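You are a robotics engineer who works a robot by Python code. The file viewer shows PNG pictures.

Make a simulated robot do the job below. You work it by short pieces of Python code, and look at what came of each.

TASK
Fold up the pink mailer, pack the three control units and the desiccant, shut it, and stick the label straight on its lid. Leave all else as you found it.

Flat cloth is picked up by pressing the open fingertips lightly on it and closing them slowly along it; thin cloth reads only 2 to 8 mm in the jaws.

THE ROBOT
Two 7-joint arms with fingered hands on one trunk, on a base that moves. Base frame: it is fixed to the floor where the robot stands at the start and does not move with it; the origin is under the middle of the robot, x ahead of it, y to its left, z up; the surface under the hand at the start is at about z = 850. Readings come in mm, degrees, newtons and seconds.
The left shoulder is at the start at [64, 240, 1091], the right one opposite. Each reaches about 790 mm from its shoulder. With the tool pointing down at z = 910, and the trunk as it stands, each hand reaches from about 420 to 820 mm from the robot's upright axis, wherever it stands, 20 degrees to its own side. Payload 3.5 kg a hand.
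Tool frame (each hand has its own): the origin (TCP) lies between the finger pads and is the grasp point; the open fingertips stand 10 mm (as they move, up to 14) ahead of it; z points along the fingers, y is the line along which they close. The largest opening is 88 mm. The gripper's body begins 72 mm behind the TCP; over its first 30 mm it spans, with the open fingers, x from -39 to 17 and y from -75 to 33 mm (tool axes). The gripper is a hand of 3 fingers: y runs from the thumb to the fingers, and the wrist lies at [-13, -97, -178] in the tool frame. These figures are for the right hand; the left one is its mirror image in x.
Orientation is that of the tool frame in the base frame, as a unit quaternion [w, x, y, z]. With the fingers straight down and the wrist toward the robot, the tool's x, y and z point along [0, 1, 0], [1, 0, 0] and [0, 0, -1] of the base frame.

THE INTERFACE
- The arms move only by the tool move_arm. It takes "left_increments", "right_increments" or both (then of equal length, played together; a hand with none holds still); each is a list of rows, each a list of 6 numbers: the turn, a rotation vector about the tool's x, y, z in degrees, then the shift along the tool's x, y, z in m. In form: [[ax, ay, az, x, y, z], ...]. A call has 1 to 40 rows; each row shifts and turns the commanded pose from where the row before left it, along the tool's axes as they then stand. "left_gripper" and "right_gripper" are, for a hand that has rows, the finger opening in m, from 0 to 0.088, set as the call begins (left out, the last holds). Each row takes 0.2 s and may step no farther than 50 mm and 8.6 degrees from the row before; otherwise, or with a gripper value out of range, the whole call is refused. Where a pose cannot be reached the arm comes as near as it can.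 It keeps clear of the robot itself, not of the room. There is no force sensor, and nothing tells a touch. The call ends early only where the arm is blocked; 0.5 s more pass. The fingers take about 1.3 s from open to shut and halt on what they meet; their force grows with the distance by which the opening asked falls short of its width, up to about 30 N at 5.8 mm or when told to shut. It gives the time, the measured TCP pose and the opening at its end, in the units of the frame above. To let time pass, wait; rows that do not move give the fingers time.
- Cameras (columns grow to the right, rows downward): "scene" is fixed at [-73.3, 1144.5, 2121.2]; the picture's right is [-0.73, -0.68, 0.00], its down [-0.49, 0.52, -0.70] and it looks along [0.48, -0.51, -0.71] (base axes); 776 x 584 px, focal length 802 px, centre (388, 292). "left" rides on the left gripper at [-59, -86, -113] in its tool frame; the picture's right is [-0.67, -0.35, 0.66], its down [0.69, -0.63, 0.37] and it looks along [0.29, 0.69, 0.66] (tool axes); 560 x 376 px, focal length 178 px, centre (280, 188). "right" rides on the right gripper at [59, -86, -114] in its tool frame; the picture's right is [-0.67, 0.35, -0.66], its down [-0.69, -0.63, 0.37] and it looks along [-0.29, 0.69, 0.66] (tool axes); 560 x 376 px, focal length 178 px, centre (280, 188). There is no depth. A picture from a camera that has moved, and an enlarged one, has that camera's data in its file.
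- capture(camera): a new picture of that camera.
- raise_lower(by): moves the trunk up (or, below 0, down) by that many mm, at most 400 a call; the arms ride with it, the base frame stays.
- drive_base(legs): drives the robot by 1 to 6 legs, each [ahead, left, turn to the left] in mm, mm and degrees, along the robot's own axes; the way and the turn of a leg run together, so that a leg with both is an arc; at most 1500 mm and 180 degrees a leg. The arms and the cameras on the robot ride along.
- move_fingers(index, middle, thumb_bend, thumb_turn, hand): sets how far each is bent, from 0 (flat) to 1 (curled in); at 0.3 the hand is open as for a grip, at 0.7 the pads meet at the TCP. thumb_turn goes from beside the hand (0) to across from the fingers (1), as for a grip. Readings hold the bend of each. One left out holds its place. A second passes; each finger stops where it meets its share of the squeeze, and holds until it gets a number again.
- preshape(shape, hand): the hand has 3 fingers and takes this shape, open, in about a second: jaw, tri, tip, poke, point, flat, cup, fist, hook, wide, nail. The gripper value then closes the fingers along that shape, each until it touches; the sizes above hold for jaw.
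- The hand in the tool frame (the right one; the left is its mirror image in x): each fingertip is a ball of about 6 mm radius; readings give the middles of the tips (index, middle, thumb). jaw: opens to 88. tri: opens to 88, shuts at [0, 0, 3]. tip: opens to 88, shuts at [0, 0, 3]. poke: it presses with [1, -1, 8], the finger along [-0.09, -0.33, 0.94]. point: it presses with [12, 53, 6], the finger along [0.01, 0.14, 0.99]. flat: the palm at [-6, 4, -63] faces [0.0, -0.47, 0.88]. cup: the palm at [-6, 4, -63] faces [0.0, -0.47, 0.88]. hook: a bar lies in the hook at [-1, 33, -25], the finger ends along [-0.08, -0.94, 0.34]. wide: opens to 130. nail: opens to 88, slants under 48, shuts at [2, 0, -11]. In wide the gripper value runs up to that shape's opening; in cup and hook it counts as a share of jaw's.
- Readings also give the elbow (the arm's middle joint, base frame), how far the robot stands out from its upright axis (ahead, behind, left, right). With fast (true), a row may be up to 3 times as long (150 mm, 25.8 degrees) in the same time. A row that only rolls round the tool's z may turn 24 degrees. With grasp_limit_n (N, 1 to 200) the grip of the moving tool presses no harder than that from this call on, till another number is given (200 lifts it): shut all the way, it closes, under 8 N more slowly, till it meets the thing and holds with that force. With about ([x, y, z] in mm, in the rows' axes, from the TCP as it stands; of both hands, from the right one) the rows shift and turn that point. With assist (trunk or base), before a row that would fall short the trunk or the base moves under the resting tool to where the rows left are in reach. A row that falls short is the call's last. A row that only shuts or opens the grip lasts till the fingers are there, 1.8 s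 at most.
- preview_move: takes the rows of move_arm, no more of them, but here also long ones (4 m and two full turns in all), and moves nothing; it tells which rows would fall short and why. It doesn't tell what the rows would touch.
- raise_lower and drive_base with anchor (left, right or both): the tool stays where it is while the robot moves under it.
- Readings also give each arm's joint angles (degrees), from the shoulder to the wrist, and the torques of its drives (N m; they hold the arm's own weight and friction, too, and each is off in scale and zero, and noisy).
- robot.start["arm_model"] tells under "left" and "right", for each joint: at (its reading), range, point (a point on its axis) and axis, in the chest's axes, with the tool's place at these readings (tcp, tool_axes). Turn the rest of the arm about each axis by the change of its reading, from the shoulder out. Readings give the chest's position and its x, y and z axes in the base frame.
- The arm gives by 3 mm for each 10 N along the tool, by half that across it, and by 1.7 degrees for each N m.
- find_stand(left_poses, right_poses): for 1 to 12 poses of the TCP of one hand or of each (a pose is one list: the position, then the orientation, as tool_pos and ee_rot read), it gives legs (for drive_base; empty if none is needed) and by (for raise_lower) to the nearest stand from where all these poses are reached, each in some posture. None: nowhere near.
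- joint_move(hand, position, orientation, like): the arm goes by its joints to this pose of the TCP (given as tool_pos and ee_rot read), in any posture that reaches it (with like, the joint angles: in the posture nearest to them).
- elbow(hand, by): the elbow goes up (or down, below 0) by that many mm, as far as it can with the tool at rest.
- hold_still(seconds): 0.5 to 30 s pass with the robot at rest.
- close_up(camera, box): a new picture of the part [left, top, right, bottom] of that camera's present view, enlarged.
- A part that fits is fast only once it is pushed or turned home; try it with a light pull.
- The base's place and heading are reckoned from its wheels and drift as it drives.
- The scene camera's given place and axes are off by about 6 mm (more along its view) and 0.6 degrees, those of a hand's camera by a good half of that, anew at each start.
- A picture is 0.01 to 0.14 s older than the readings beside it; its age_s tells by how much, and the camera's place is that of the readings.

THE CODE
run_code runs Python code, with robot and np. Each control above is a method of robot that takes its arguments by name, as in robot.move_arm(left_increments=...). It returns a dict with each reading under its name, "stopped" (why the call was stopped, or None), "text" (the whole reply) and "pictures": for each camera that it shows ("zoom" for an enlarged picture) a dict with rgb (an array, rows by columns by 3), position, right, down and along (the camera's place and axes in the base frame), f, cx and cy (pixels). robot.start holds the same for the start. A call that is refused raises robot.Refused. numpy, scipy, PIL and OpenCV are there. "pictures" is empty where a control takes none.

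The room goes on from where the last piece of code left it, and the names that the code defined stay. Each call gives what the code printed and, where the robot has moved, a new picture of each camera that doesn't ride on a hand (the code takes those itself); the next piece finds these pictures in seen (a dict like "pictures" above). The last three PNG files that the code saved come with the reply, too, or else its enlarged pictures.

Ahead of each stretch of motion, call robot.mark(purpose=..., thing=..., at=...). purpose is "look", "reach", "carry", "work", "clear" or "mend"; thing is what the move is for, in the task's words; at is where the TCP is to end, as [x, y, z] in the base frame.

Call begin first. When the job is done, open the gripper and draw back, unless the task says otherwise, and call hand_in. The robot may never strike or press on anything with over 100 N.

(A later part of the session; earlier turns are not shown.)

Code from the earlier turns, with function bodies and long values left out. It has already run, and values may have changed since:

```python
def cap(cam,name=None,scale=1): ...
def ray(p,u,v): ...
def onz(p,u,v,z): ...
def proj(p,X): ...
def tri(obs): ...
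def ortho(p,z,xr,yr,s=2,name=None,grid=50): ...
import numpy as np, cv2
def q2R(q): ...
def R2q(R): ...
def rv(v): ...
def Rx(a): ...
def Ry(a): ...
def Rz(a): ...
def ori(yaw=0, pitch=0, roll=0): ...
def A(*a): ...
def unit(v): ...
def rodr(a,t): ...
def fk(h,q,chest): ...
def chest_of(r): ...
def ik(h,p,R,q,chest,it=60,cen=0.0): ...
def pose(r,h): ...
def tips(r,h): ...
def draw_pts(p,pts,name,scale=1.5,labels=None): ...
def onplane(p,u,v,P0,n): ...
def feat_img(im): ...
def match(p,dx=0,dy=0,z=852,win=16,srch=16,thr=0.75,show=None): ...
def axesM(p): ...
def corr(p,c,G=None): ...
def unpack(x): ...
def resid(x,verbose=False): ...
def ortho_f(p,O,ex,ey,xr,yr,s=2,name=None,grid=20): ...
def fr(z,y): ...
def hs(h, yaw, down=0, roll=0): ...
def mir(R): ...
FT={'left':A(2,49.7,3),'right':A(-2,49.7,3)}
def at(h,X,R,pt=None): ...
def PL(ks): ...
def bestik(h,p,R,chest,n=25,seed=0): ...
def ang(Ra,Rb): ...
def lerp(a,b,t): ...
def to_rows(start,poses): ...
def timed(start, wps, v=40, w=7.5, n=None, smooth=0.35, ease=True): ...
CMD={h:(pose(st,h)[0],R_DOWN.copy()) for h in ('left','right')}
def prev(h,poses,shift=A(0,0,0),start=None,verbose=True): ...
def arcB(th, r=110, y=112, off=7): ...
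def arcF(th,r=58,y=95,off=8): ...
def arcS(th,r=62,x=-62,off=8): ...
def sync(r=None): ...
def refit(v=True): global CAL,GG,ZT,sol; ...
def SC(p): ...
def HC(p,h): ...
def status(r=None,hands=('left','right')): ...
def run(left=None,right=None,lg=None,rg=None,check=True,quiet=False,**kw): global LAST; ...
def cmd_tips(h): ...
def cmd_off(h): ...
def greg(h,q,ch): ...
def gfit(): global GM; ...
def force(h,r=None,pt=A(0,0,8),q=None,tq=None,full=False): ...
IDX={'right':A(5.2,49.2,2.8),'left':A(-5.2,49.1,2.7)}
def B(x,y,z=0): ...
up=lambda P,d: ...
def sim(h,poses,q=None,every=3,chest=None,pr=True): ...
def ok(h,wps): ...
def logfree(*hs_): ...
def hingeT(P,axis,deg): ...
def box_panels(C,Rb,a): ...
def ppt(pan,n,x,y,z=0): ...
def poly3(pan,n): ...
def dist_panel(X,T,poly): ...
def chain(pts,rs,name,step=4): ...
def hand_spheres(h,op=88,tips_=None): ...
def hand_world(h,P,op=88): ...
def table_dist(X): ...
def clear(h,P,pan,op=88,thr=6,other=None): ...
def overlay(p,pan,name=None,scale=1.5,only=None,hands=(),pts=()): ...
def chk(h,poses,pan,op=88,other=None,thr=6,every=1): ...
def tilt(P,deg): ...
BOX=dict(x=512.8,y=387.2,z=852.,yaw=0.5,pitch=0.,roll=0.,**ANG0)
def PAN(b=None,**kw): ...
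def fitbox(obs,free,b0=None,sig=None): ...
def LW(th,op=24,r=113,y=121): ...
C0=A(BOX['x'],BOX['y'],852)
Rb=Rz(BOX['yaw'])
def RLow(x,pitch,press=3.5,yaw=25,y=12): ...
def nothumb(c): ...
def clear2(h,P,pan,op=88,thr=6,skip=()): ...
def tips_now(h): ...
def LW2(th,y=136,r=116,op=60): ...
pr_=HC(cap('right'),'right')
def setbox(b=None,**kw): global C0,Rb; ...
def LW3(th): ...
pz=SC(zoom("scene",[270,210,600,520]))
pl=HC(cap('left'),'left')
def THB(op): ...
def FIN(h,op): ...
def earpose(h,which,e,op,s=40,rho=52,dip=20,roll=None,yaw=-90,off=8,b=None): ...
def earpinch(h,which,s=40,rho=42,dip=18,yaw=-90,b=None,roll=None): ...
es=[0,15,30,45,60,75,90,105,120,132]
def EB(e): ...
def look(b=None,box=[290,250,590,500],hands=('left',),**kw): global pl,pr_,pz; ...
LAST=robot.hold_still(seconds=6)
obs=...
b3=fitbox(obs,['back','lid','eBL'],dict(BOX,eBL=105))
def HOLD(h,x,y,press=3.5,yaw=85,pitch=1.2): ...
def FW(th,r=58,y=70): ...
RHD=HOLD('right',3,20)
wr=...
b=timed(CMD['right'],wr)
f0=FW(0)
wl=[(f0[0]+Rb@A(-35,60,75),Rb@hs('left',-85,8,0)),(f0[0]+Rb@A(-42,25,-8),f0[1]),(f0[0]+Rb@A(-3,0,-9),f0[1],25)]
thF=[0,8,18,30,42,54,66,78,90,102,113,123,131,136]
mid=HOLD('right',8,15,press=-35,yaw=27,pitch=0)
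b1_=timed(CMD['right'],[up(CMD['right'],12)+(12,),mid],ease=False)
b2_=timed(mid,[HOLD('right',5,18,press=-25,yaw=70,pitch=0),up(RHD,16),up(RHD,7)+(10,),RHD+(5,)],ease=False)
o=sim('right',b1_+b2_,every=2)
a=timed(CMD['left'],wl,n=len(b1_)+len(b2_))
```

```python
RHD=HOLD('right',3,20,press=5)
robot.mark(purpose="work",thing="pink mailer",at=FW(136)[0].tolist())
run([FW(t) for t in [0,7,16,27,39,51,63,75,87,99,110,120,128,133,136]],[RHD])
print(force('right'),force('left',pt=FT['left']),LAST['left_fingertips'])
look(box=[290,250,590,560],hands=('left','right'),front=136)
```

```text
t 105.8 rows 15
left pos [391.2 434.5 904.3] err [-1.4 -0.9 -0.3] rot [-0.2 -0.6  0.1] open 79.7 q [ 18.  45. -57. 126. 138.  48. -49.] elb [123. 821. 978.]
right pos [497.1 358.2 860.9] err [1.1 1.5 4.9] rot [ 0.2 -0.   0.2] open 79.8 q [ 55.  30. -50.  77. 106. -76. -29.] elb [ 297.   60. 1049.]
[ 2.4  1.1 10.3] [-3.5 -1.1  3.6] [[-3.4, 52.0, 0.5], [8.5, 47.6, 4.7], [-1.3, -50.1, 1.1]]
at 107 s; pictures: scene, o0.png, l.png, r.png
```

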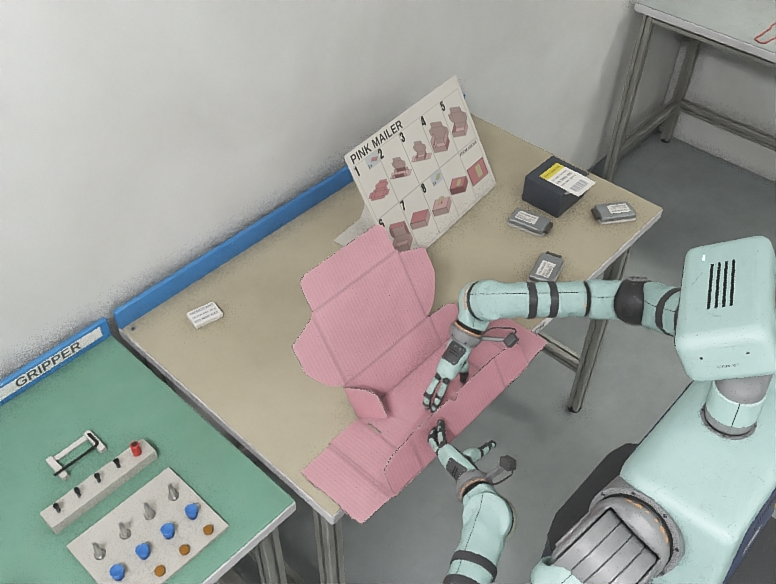

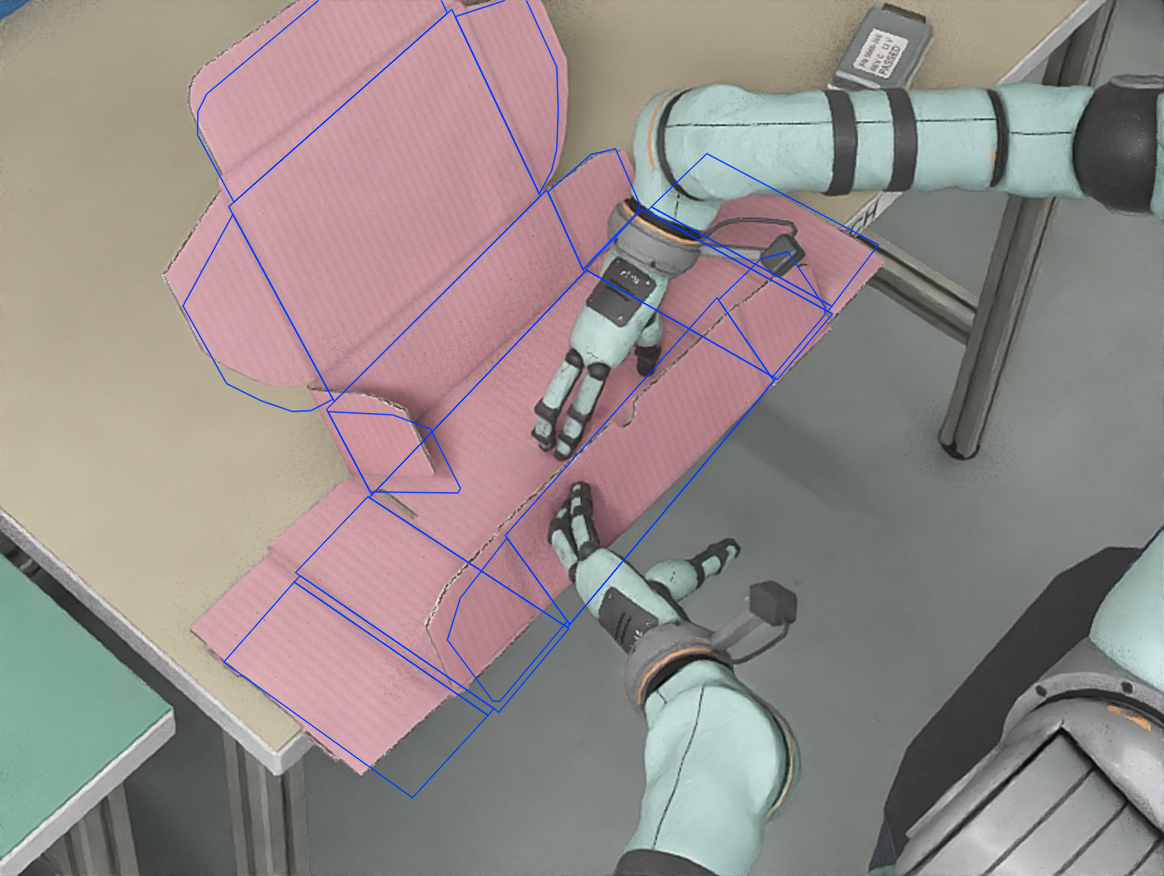

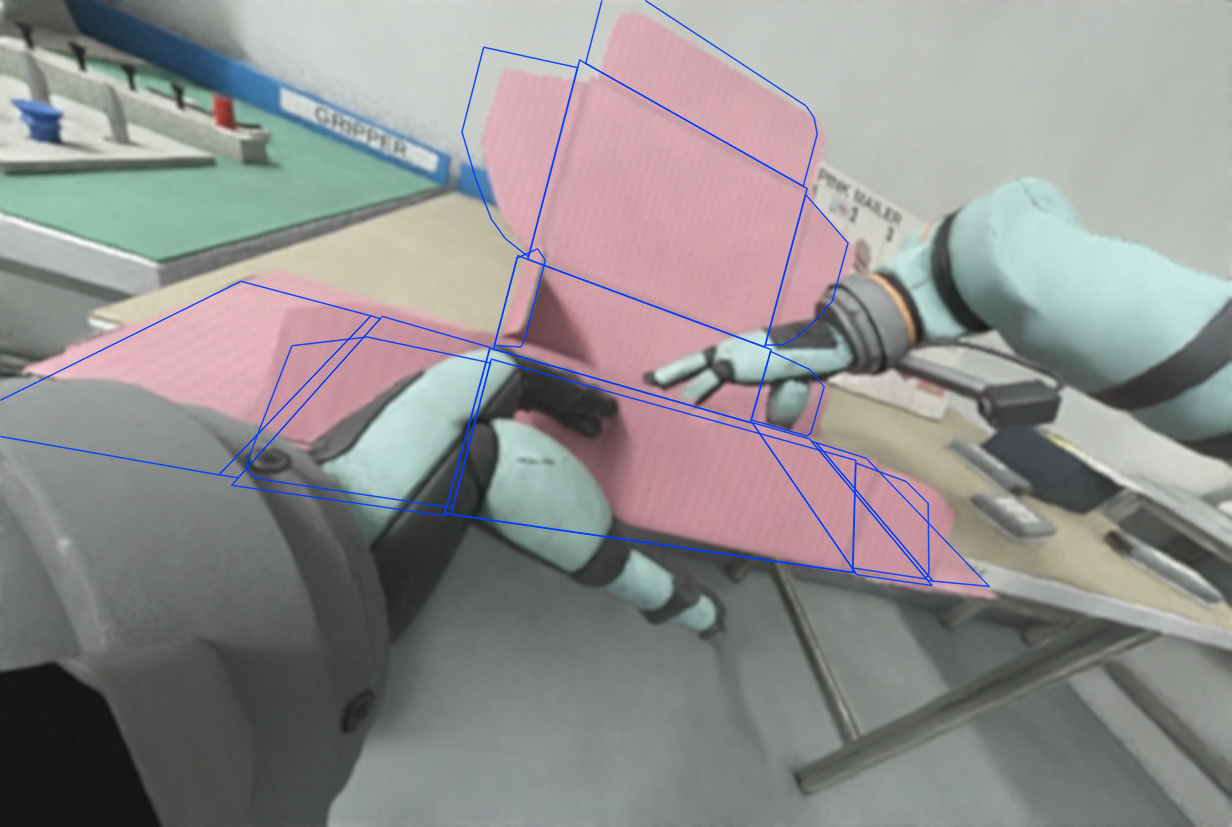

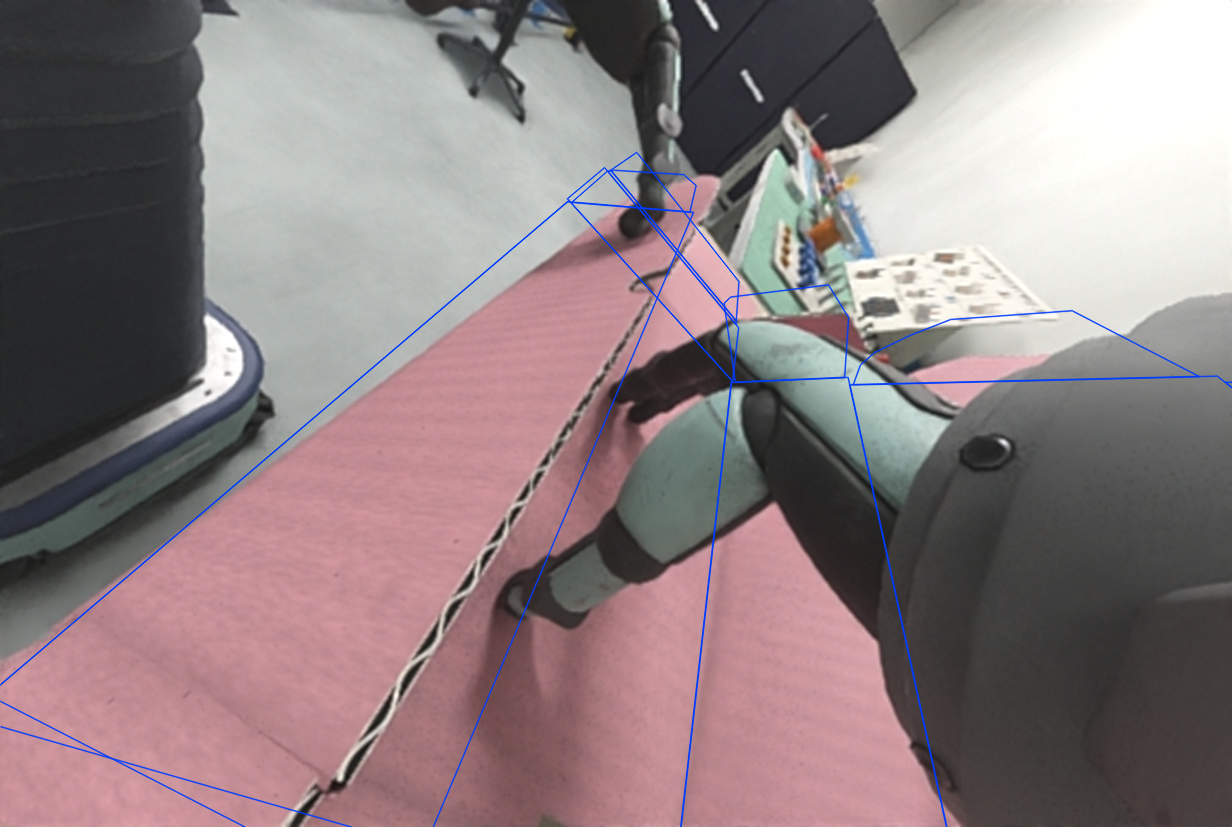

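```python
obs=[(pz,1.5,[('iL',76,283,191,631),('iL',-76,283,361,772),('iR',-76,-283,882,261),('lid',316,117.3,218,192),('fL',287,183,166,275),('eBL',139,202.5,403,406),('eBL',88.5,202.5,434,472),('eFL',-139,202.5,427,627),('floor',43.3,122.1,397,503)]),
(pr_,2.2,[('front',-156.5,-125.3,338,786)]),(pl,2.2,[('fL',287,183,503,71),('eFL',-139,202.5,286,311)])]
b3=fitbox(obs,['x','y','yaw','back','lid','eBL','front'],dict(BOX,yaw=0,front=120))
look(b3,box=[290,250,590,560],hands=('left','right'))
print((tips(LAST,'right')-A(b3['x'],b3['y'],852))@Rz(b3['yaw']),(tips(LAST,'left')-A(b3['x'],b3['y'],852))@Rz(b3['yaw']))
```

```text
{'x': 505.6, 'y': 390.9, 'yaw': 1.6, 'back': 56.4, 'lid': 2.3, 'eBL': 102.4, 'front': 119.1} res [-0.9  0.3  0.5  3.9  3.  -0.  -1.1 -6.9 -1.6  0.8 -0.2  1.  -0.  -1.6 -1.8  0.6  0.1  2.1 -1.1  2.9  0.4 -6.4  0.4 -2.7]
[[-13.5  17.7   8.5]
 [ -0.3  17.5   7.8]
 [-11.5 -79.1   6.7]] [[ -63.4   61.7   55.7]
 [ -67.6   60.8   43. ]
 [-160.2   29.3   52.7]]
at 110 s; pictures: o0.png, l.png, r.png
```

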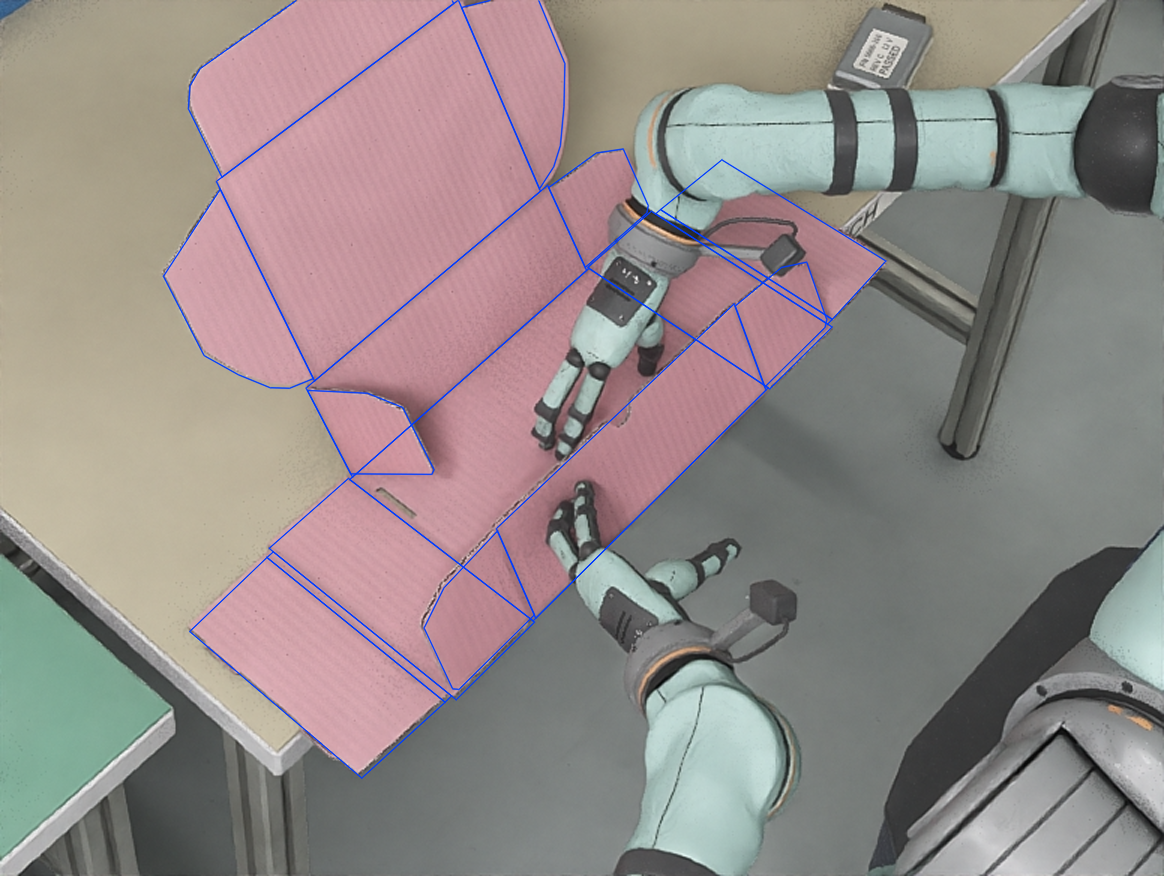

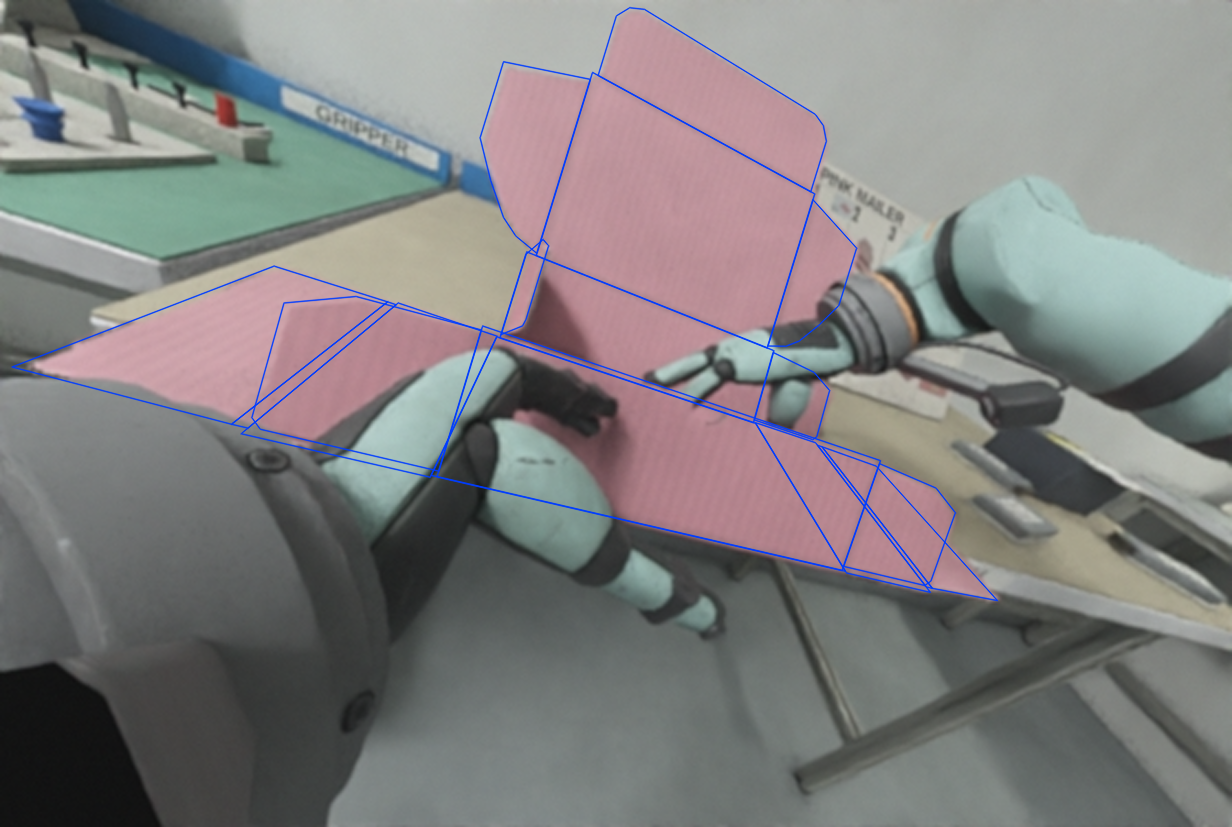

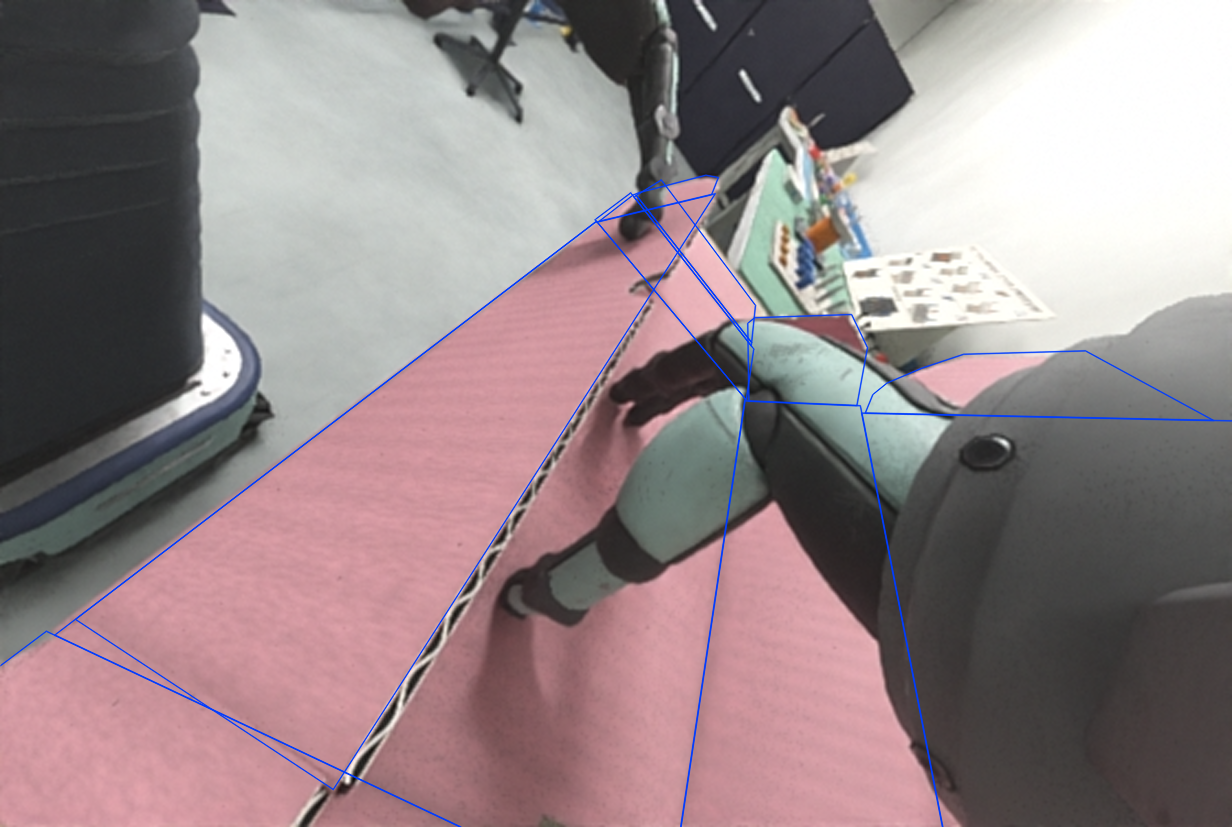

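```python
setbox(b3)
def rot_about(P,O,axis,deg):
    R=rv(unit(axis)*deg); return O+R@(P[0]-O),R@P[1]
Rc=CMD['right']; O=Rc[0]+Rc[1]@A(0,0,3)
Rl=rot_about(Rc,O,Rc[1][:,1],1); sgn=1 if (Rl[0]+Rl[1]@A(0,0,-100)-(Rc[0]+Rc[1]@A(0,0,-100)))[0]>0 else -1
Rl=rot_about(Rc,O,Rc[1][:,1],14*sgn); Rl=up(Rl,0.8)
print(clear2('right',Rl,{k:v for k,v in PAN(front=140).items() if k!='floor'},84,12))
def FW2(th,r=57,y=62):
    R=Rb@hs('left',-72,np.interp(th,[60,119,140],[10,22,26]),0)
    t=np.radians(th); nrm=Rb@A(-np.sin(t),0,-np.cos(t)); c=B(-81.7-r*np.cos(t),y,r*np.sin(t))
    T=np.array([IDX['left'],[9.3,50.4,3.3]])@R.T; d=(T-R@FT['left'])@nrm
    return at('left',c+nrm*(8-d.min()),R)
print(FW2(119)[0]-CMD['left'][0])
run([FW2(t) for t in (121,125,129,133,136,139,141)],timed(Rc,[Rl],n=3,ease=False))
print(force('right'),force('left',pt=FT['left']),LAST['left_fingertips'])
look(box=[290,250,590,560],hands=('right',),front=139)
```

```text
['front:idx0 8', 'front:thb0 12', 'TABLE:mid2 -4']
[-0.1  0.9  5.7]
t 114.1 rows 7
left pos [407.4 434.9 901.4] err [-3.5 -1.8  0.3] rot [ 0.  -0.7  0.3] open 80.4 q [ 24.  46. -59. 124. 144.  52. -53.] elb [148. 820. 987.]
right pos [497.9 357.  862.6] err [1.1 0.3 5.9] rot [ 1.2 -0.7 -0.3] open 82.4 q [ 60.  25. -50.  60. 122. -88. -30.] elb [ 315.   95. 1060.]
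[ 4.4 -0.5 13.4] [-6.8  1.   3.8] [[-5.2, 49.8, 2.4], [8.2, 49.0, 2.4], [-1.3, -50.1, 1.1]]
at 115 s; pictures: scene, o0.png, r.png
```

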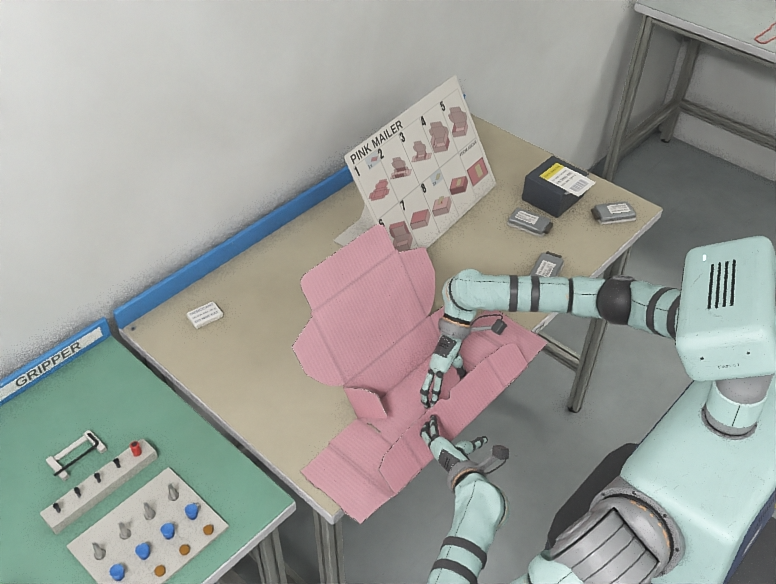

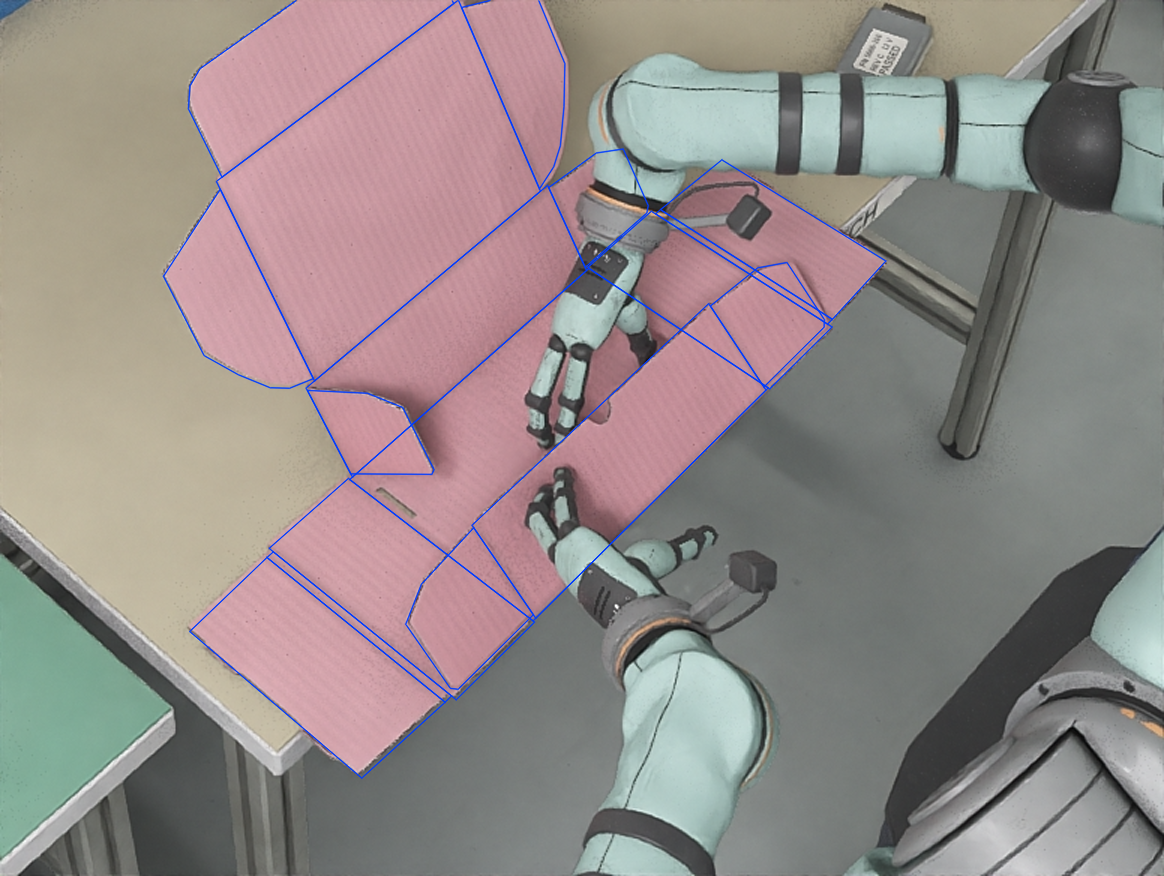

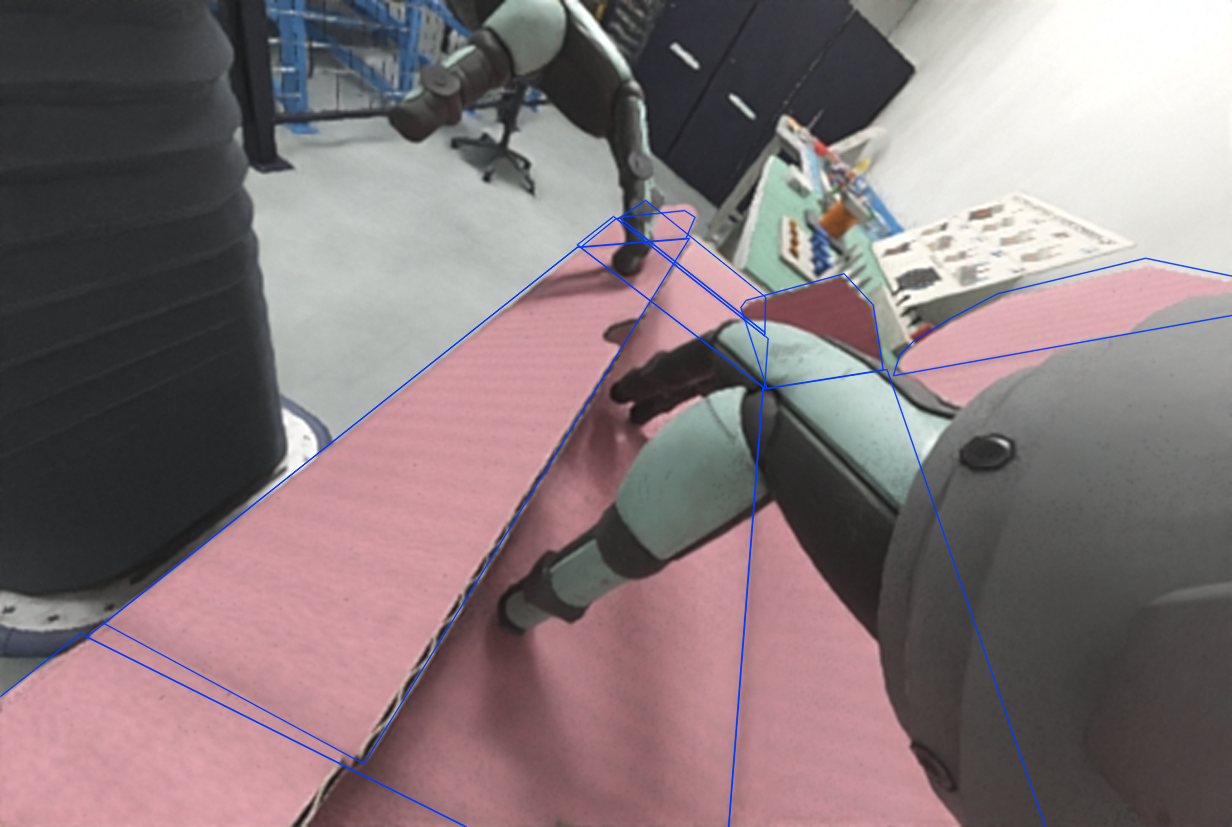

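```python
LAST=robot.hold_still(seconds=4)
def FW3(th,r=57,y=62):
    R=Rb@hs('left',np.interp(th,[50,119],[-84,-72]),np.interp(th,[50,119,140],[6,22,26]),0)
    t=np.radians(th); nrm=Rb@A(-np.sin(t),0,-np.cos(t)); c=B(-81.7-r*np.cos(t),y,r*np.sin(t))
    T=np.array([IDX['left'],[9.3,50.4,3.3]])@R.T; d=(T-R@FT['left'])@nrm
    return at('left',c+nrm*(8-d.min()),R)
a=[FW3(t,y=np.interp(t,[50,110],[100,62])) for t in (136,127,116,104,92,80,68,57,50)]
sim('left',a,every=2)
robot.mark(purpose="clear",thing="pink mailer",at=a[-1][0].tolist())
run(a,[CMD['right']]*2+timed(CMD['right'],[RHD],n=4))
print(force('right'),force('left',pt=FT['left']),LAST['left_fingertips'])
look(box=[290,250,590,560],hands=('right',),front=70)
```

```text
0 [ 28.  49. -64. 125. 142.  53. -46.] elb [ 162.  828. 1007.] 
2 [ 27.  51. -66. 127. 135.  51. -38.] elb [ 153.  835. 1009.] 
4 [ 20.  54. -63. 127. 126.  39. -23.] elb [ 120.  853. 1013.] 
6 [  5.  53. -50. 124. 111.  19.  -3.] elb [ 55. 854. 996.] 
8 [-16.  30. -22. 118. 109. -22.   6.] elb [-52. 767. 940.] 
t 123.1 rows 9
left pos [325.9 482.4 887.7] err [ 0.3 -1.1 -2.4] rot [-0.1 -0.3 -0.1] open 81.5 q [-12.  37. -30. 118. 129. -11. -17.] elb [-30. 801. 953.]
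right pos [497.  356.3 860.8] err [ 1.  -0.4  4.8] rot [ 0.6 -0.2  0. ] open 80.2 q [ 55.  30. -49.  77. 106. -76. -30.] elb [ 295.   62. 1048.]
[0.8 0.4 7.8] [-0.9  1.1  1.3] [[-5.2, 49.8, 2.4], [9.3, 49.9, 2.8], [-1.3, -50.1, 1.1]]
at 124 s; pictures: scene, o0.png, r.png
```

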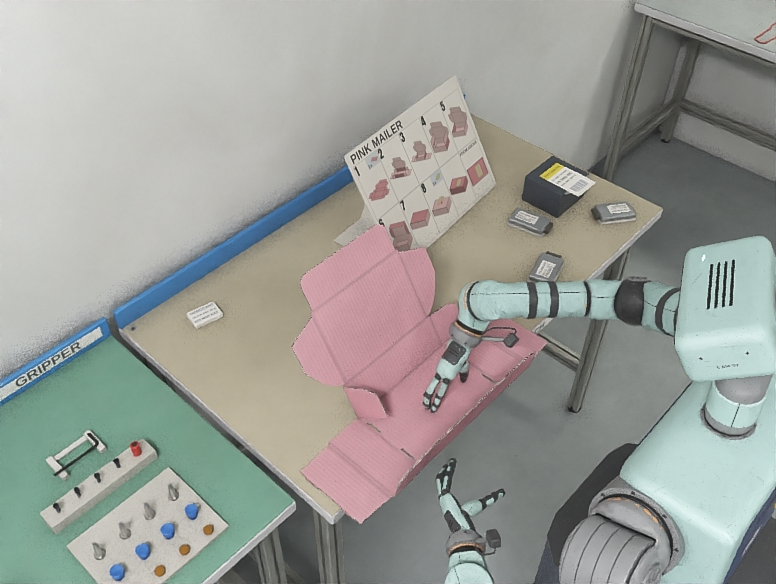

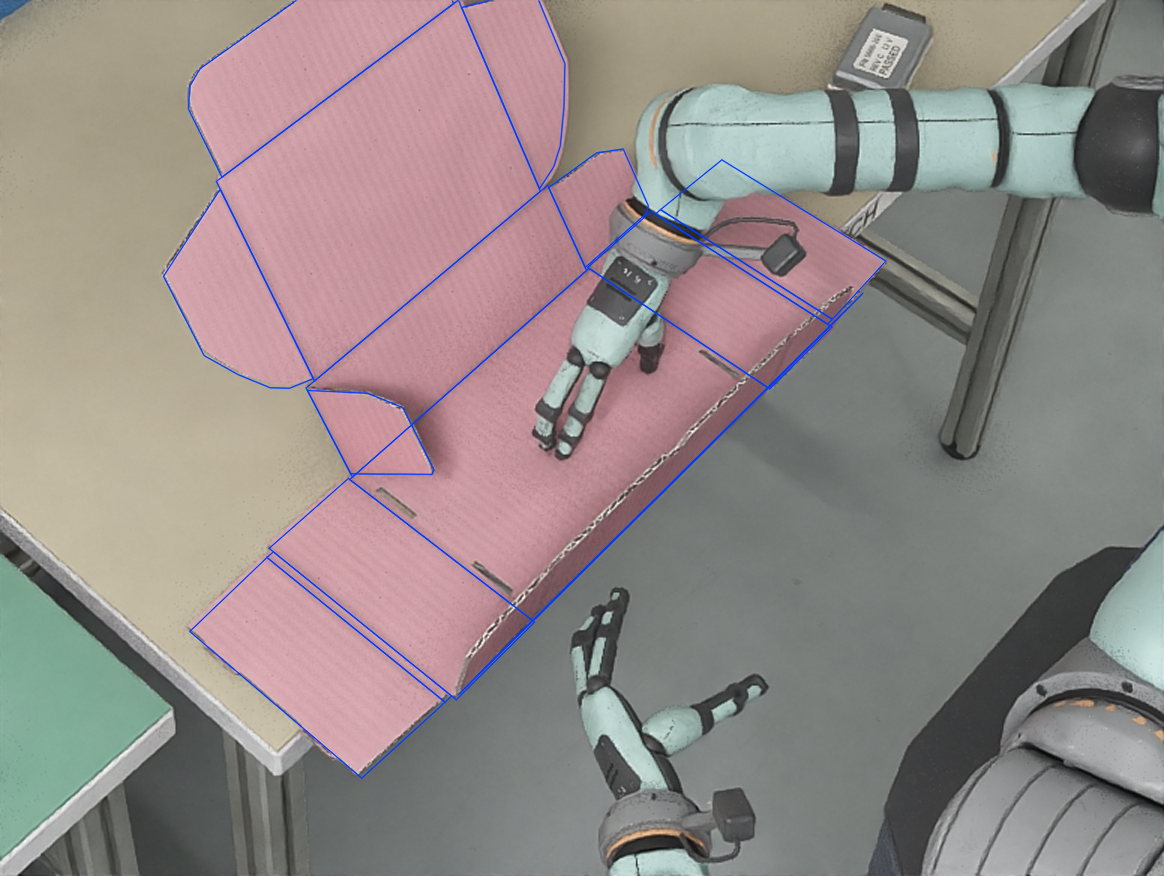

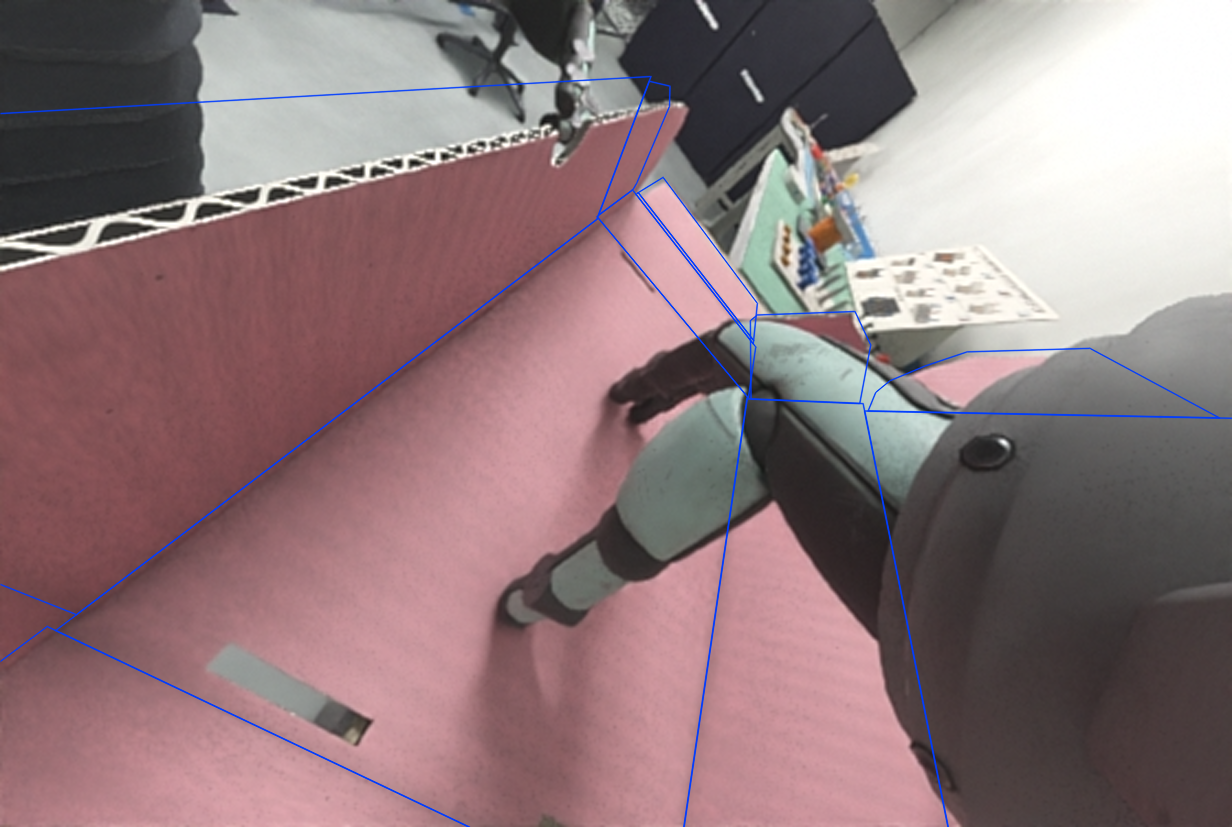

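```python
obs=[(pz,1.5,[('eFL',-139,202.5,468,658),('eFR',-139,-202.5,851,288)]),(pr_,2.2,[('eFL',-139,202.5,688,113),('front',-156.5,10,545,134)])]
b3=fitbox(obs,['front'],dict(BOX,front=85)); setbox(b3)
def EF(h,e): return earpose(h,'F',e,60,s=np.interp(e,[0,60],[38,36]),rho=np.interp(e,[0,90,132],[57,50,46]),dip=np.interp(e,[0,90],[14,18]),roll=3,yaw=np.interp(e,[0,60,110],[-72,-84,-90]),off=np.interp(e,[0,60],[10,8]))
Rh=hand_world('right',pose(LAST,'right'))
for e in es: print(e,((EF('left',e)[0]-C0)@Rb).round(),clear2('left',EF('left',e),PAN(eFL=e),60,7),clear('left',EF('left',e),{},60,-99,Rh))
pin=earpinch('left','F',s=38,rho=42); print(((pin[0]-C0)@Rb).round(),clear2('left',pin,PAN(eFL=172),8,7))
s0=EF('left',0); a=timed(CMD['left'],[(s0[0]+Rb@A(-16,0,0),s0[1])],v=30)
for i,P in enumerate(a): print(i,clear2('left',P,PAN(),70,7))
sim('left',a+[EF('left',e) for e in es]+[pin],every=2); print(ok('left',a+[EF('left',e) for e in es]+[pin]))
```

```text
{'front': 80.7} res [ 0.8  0.1  0.1 -3.4 -4.7  3.2 14.7 -7.1]
0 [-133.  174.   37.] ['eFL:idx2 2', 'eFL:mid1 -0'] []
15 [-118.  175.   39.] ['eFL:idx2 1', 'eFL:mid1 3'] []
30 [-104.  173.   41.] ['eFL:idx2 0', 'eFL:mid2 3'] []
45 [-92. 167.  42.] ['eFL:idx2 -1', 'eFL:mid2 3'] []
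60 [-83. 158.  43.] ['eFL:idx2 -1', 'eFL:mid2 3'] []
75 [-77. 147.  44.] ['eFL:idx2 -1', 'eFL:mid2 3'] []
90 [-74. 135.  45.] ['eFL:idx2 -1', 'eFL:mid2 3'] []
105 [-75. 123.  45.] ['eFL:idx2 -1', 'eFL:mid2 3'] []
120 [-79. 112.  44.] ['eFL:idx2 -1', 'eFL:mid2 2'] []
132 [-85. 104.  43.] ['eFL:idx2 -1', 'eFL:mid2 2'] []
[-87.  86.  39.] ['front:idx2 5', 'front:mid2 5', 'front:thb2 2', 'eFL:idx2 -3', 'eFL:mid2 -2']
0 []
1 []
2 []
3 []
0 [-12.  39. -28. 119. 126. -10. -13.] elb [-31. 807. 961.] 
2 [-15.  44. -24. 120. 120.  -3. -10.] elb [-39. 827. 980.] 
4 [-12.  46. -25. 119. 115.   1.  -5.] elb [-21. 838. 986.] 
6 [ -4.  49. -26. 114. 114.  -6.   5.] elb [ 19. 848. 990.] 
8 [  3.  48. -27. 109. 113. -14.  11.] elb [ 53. 844. 986.] 
10 [  9.  48. -32. 108. 108. -15.  17.] elb [ 82. 843. 989.] 
12 [ 11.  47. -35. 108. 104. -15.  20.] elb [ 92. 837. 986.] 
14 [  9.  40. -33. 107. 103. -17.  12.] elb [ 83. 811. 961.] 
every row is in reach
at 126 s; pictures: scene
```

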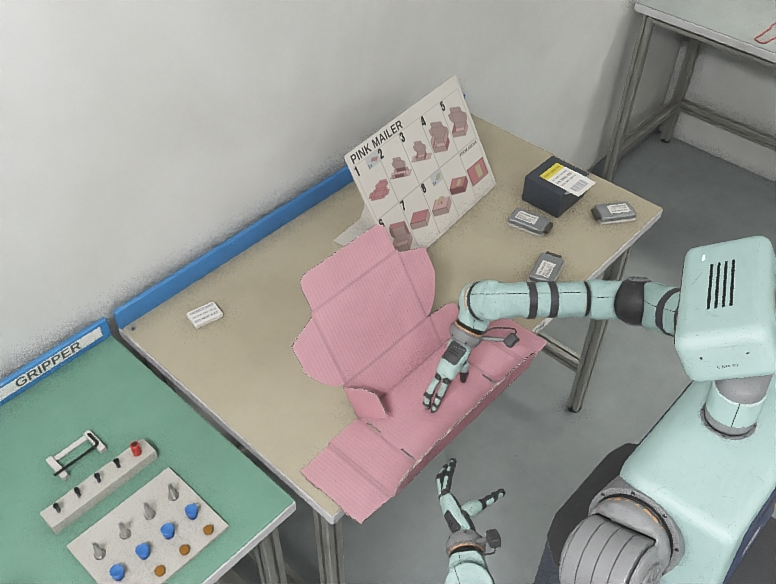

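```python
setbox(front=82)
def touch(h,pn,panel,px,py,R,op,t=2.2,which='fing'):
    # pose whose nearest fingertip ball just touches the underside of the panel at (px,py)
    T=pn[panel][0]; n=-T[:3,2]; c=ppt(pn,panel,px,py,-t); sx=1 if h=='right' else -1
    ft=FIN(h,op); tp=np.array([[5.2*sx,op/2+5.4,3],[-9.3*sx,op/2+6.3,3.2]]); d=((tp-ft)@R.T)@n
    return at(h,c+n*(6-d.min()),R,ft)
def SW(h,ths,beta=0,r=58,x=-52,op=88,R=None,b=None):
    b=b or BOX; S='L' if h=='left' else 'R'; sg=1 if h=='left' else -1; tot=ths+beta
    if R is None:
        R=Rz(b['yaw'])@hs(h,np.interp(tot,[0,45,90],[-48,-68,-90]),np.interp(tot,[0,30,90,135,180,225,270],[-8,2,40,60,78,88,90]),np.interp(tot,[0,20,90],[0,8,90]))
    pn=PAN(b,**{'s'+S:ths,'t'+S:beta/2,'i'+S:beta/2})
    return touch(h,pn,'i'+S,x,sg*(210+r),R,op),pn
bb=dict(BOX,eFL=92)
raise_=[0,4,9,15,21,27,33,39,45,51,57,63,69,75,81,86,90]
for t in raise_[::2]:
    P,pn=SW('left',t,b=bb); print(t,((P[0]-C0)@Rb).round(),clear2('left',P,pn,88,8),clear('left',P,{},88,-99,Rh))
roll_=[(15,88),(30,88),(45,88),(60,88),(75,80),(90,70),(105,64),(120,56),(135,46),(150,34),(165,22),(178,10)]
for be,op in roll_:
    P,pn=SW('left',90,be,op=op,r=np.interp(be,[90,180],[58,50]),b=dict(bb,back=84 if be>80 else 57,eBL=90 if be>150 else 102)); print(be,((P[0]-C0)@Rb).round(),clear2('left',P,pn,op,8),clear('left',P,{},op,-99,Rh),clear2('right',RHD,{k:v for k,v in pn.items() if k!='floor'},88,8)[:-1])
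s1=SW('left',0,b=bb)[0]
tr=timed(pin,[(pin[0]+Rb@A(-10,90,20),pin[1]),(s1[0]+Rb@A(-45,0,45),s1[1]),(s1[0]+Rb@A(-42,0,-8),s1[1]),up(s1,-8)])
full=a+[EF('left',e) for e in es]+[pin]+tr+[SW('left',t,b=bb)[0] for t in raise_]+[SW('left',90,be,op=op,b=bb)[0] for be,op in roll_]
sim('left',full,every=4); print(ok('left',full[1::2]))
```

```text
0 [-92. 237. -14.] ['iL:idx2 1'] []
9 [-93. 240.   5.] ['iL:idx2 1'] []
21 [-96. 240.  30.] ['iL:idx2 1'] []
33 [-96. 236.  46.] ['iL:idx2 1'] []
45 [-93. 230.  62.] ['iL:idx2 1'] []
57 [-88. 221.  76.] ['iL:idx2 1'] []
69 [-78. 207.  88.] ['iL:idx2 1', 'iL:mid2 7'] []
81 [-65. 188.  98.] ['iL:idx2 1', 'iL:mid2 3'] []
90 [-54. 171. 104.] ['iL:idx2 2', 'iL:mid2 1'] []
15 [-54. 159. 108.] ['iL:idx2 2', 'iL:mid2 1'] [] []
30 [-54. 147. 109.] ['iL:idx2 1', 'iL:mid2 1'] [] []
45 [-54. 135. 106.] ['iL:idx2 1', 'iL:mid2 1'] [] []
60 [-54. 126. 100.] ['iL:idx2 1', 'iL:mid2 1'] [] []
75 [-54. 115.  93.] ['iL:idx2 1', 'iL:mid2 1'] [] []
90 [-54. 107.  83.] ['iL:idx2 1', 'iL:mid2 1'] [] []
105 [-54. 104.  70.] ['sL:thb2 7', 'tL:thb1 7', 'iL:idx2 1', 'iL:mid2 1'] [] []
120 [-54. 105.  59.] ['eFL:thb2 7', 'sL:thb2 3', 'tL:thb1 4', 'iL:idx2 1', 'iL:mid2 1'] [] []
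135 [-54. 107.  48.] ['eFL:thb2 5', 'sL:thb2 1', 'tL:thb1 3', 'iL:idx2 1', 'iL:mid2 1'] [] []
150 [-54. 112.  39.] ['eFL:thb2 3', 'sL:thb2 -0', 'tL:thb0 4', 'iL:idx2 1', 'iL:mid2 1'] [] []
165 [-54. 117.  33.] ['eFL:thb2 3', 'sL:thb2 -0', 'tL:thb0 6', 'iL:idx2 1', 'iL:mid2 1'] [] []
178 [-54. 122.  30.] ['eFL:idx2 7', 'eFL:mid2 6', 'eFL:thb2 3', 'sL:thb2 -1', 'iL:idx2 1', 'iL:mid2 1'] [] []
0 [-12.  39. -28. 119. 126. -10. -13.] elb [-31. 807. 961.] 
4 [-11.  47. -25. 119. 115.   1.  -5.] elb [-20. 839. 986.] 
8 [  3.  48. -27. 109. 113. -15.  11.] elb [ 54. 843. 985.] 
12 [ 11.  47. -34. 107. 104. -15.  20.] elb [ 92. 835. 984.] 
16 [  2.  41. -20. 108. 114. -29.   8.] elb [ 48. 819. 963.] 
20 [-15.  20.  -1. 110. 119. -36.  -0.] elb [-49. 732. 925.] 
24 [-24.  -7.  10. 107. 128. -39. -14.] elb [-85. 594. 920.] 
28 [-13.  -9.  16.  93. 132. -43. -20.] elb [-33. 590. 905.] 
32 [-14.   0.  13. 103. 124. -44. -12.] elb [-43. 636. 905.] 
36 [ -6.   3.  20. 101. 127. -69. -22.] elb [  1. 655. 898.] 
40 [  9.  10.  21.  95. 134. -96. -28.] elb [ 82. 693. 906.] 
44 [  26.   19.   11.   83.  143. -117.  -35.] elb [174. 721. 944.] 
48 [  31.   26.   -5.   96.  121. -107.  -24.] elb [198. 742. 967.] 
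52 [  37.   29.  -21.   97.  106. -103.  -16.] elb [224. 745. 988.] 
56 [ 36.  32. -26.  94. 103. -99. -20.] elb [219. 757. 991.] 
every row is in reach
at 128 s; pictures: scene
```

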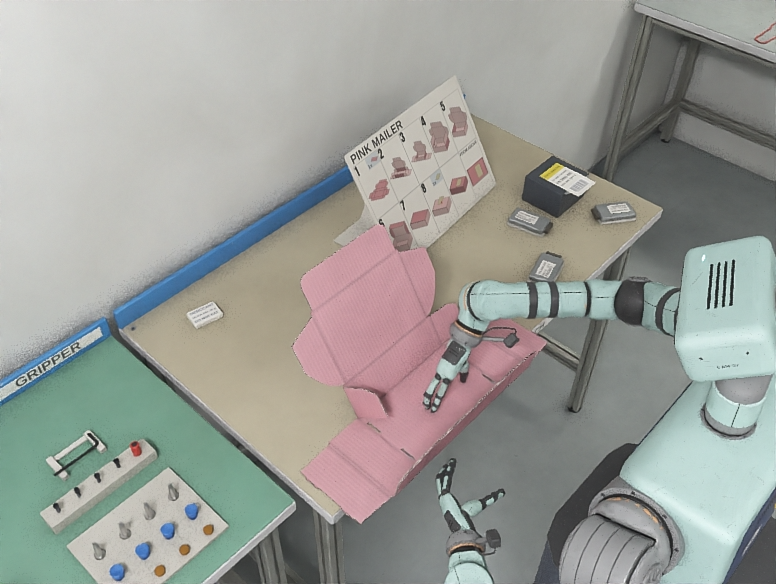

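```python
s0=EF('left',0); a=timed(CMD['left'],[(s0[0]+Rb@A(-14,0,0),s0[1])],v=30)
pin=earpinch('left','F',s=38,rho=42)
robot.mark(purpose="work",thing="pink mailer",at=pin[0].tolist())
run(a+[EF('left',e) for e in es],lg=60)
look(eFL=132,box=[290,290,590,560])
```

```text
t 132.0 rows 14
left pos [420.2 491.3 893.5] err [ 1.  -0.8 -0.8] rot [-0.3 -0.4  0.5] open 60.6 q [ 18.  53. -46. 110. 135.  -2. -13.] elb [ 121.  857. 1010.]
right pos [496.7 356.5 861. ] err [ 0.7 -0.2  5. ] rot [ 0.2 -0.1  0.1] open 77.7 q [ 55.  31. -50.  77. 106. -76. -29.] elb [ 296.   60. 1050.]
at 133 s; pictures: scene, o0.png, l.png
```

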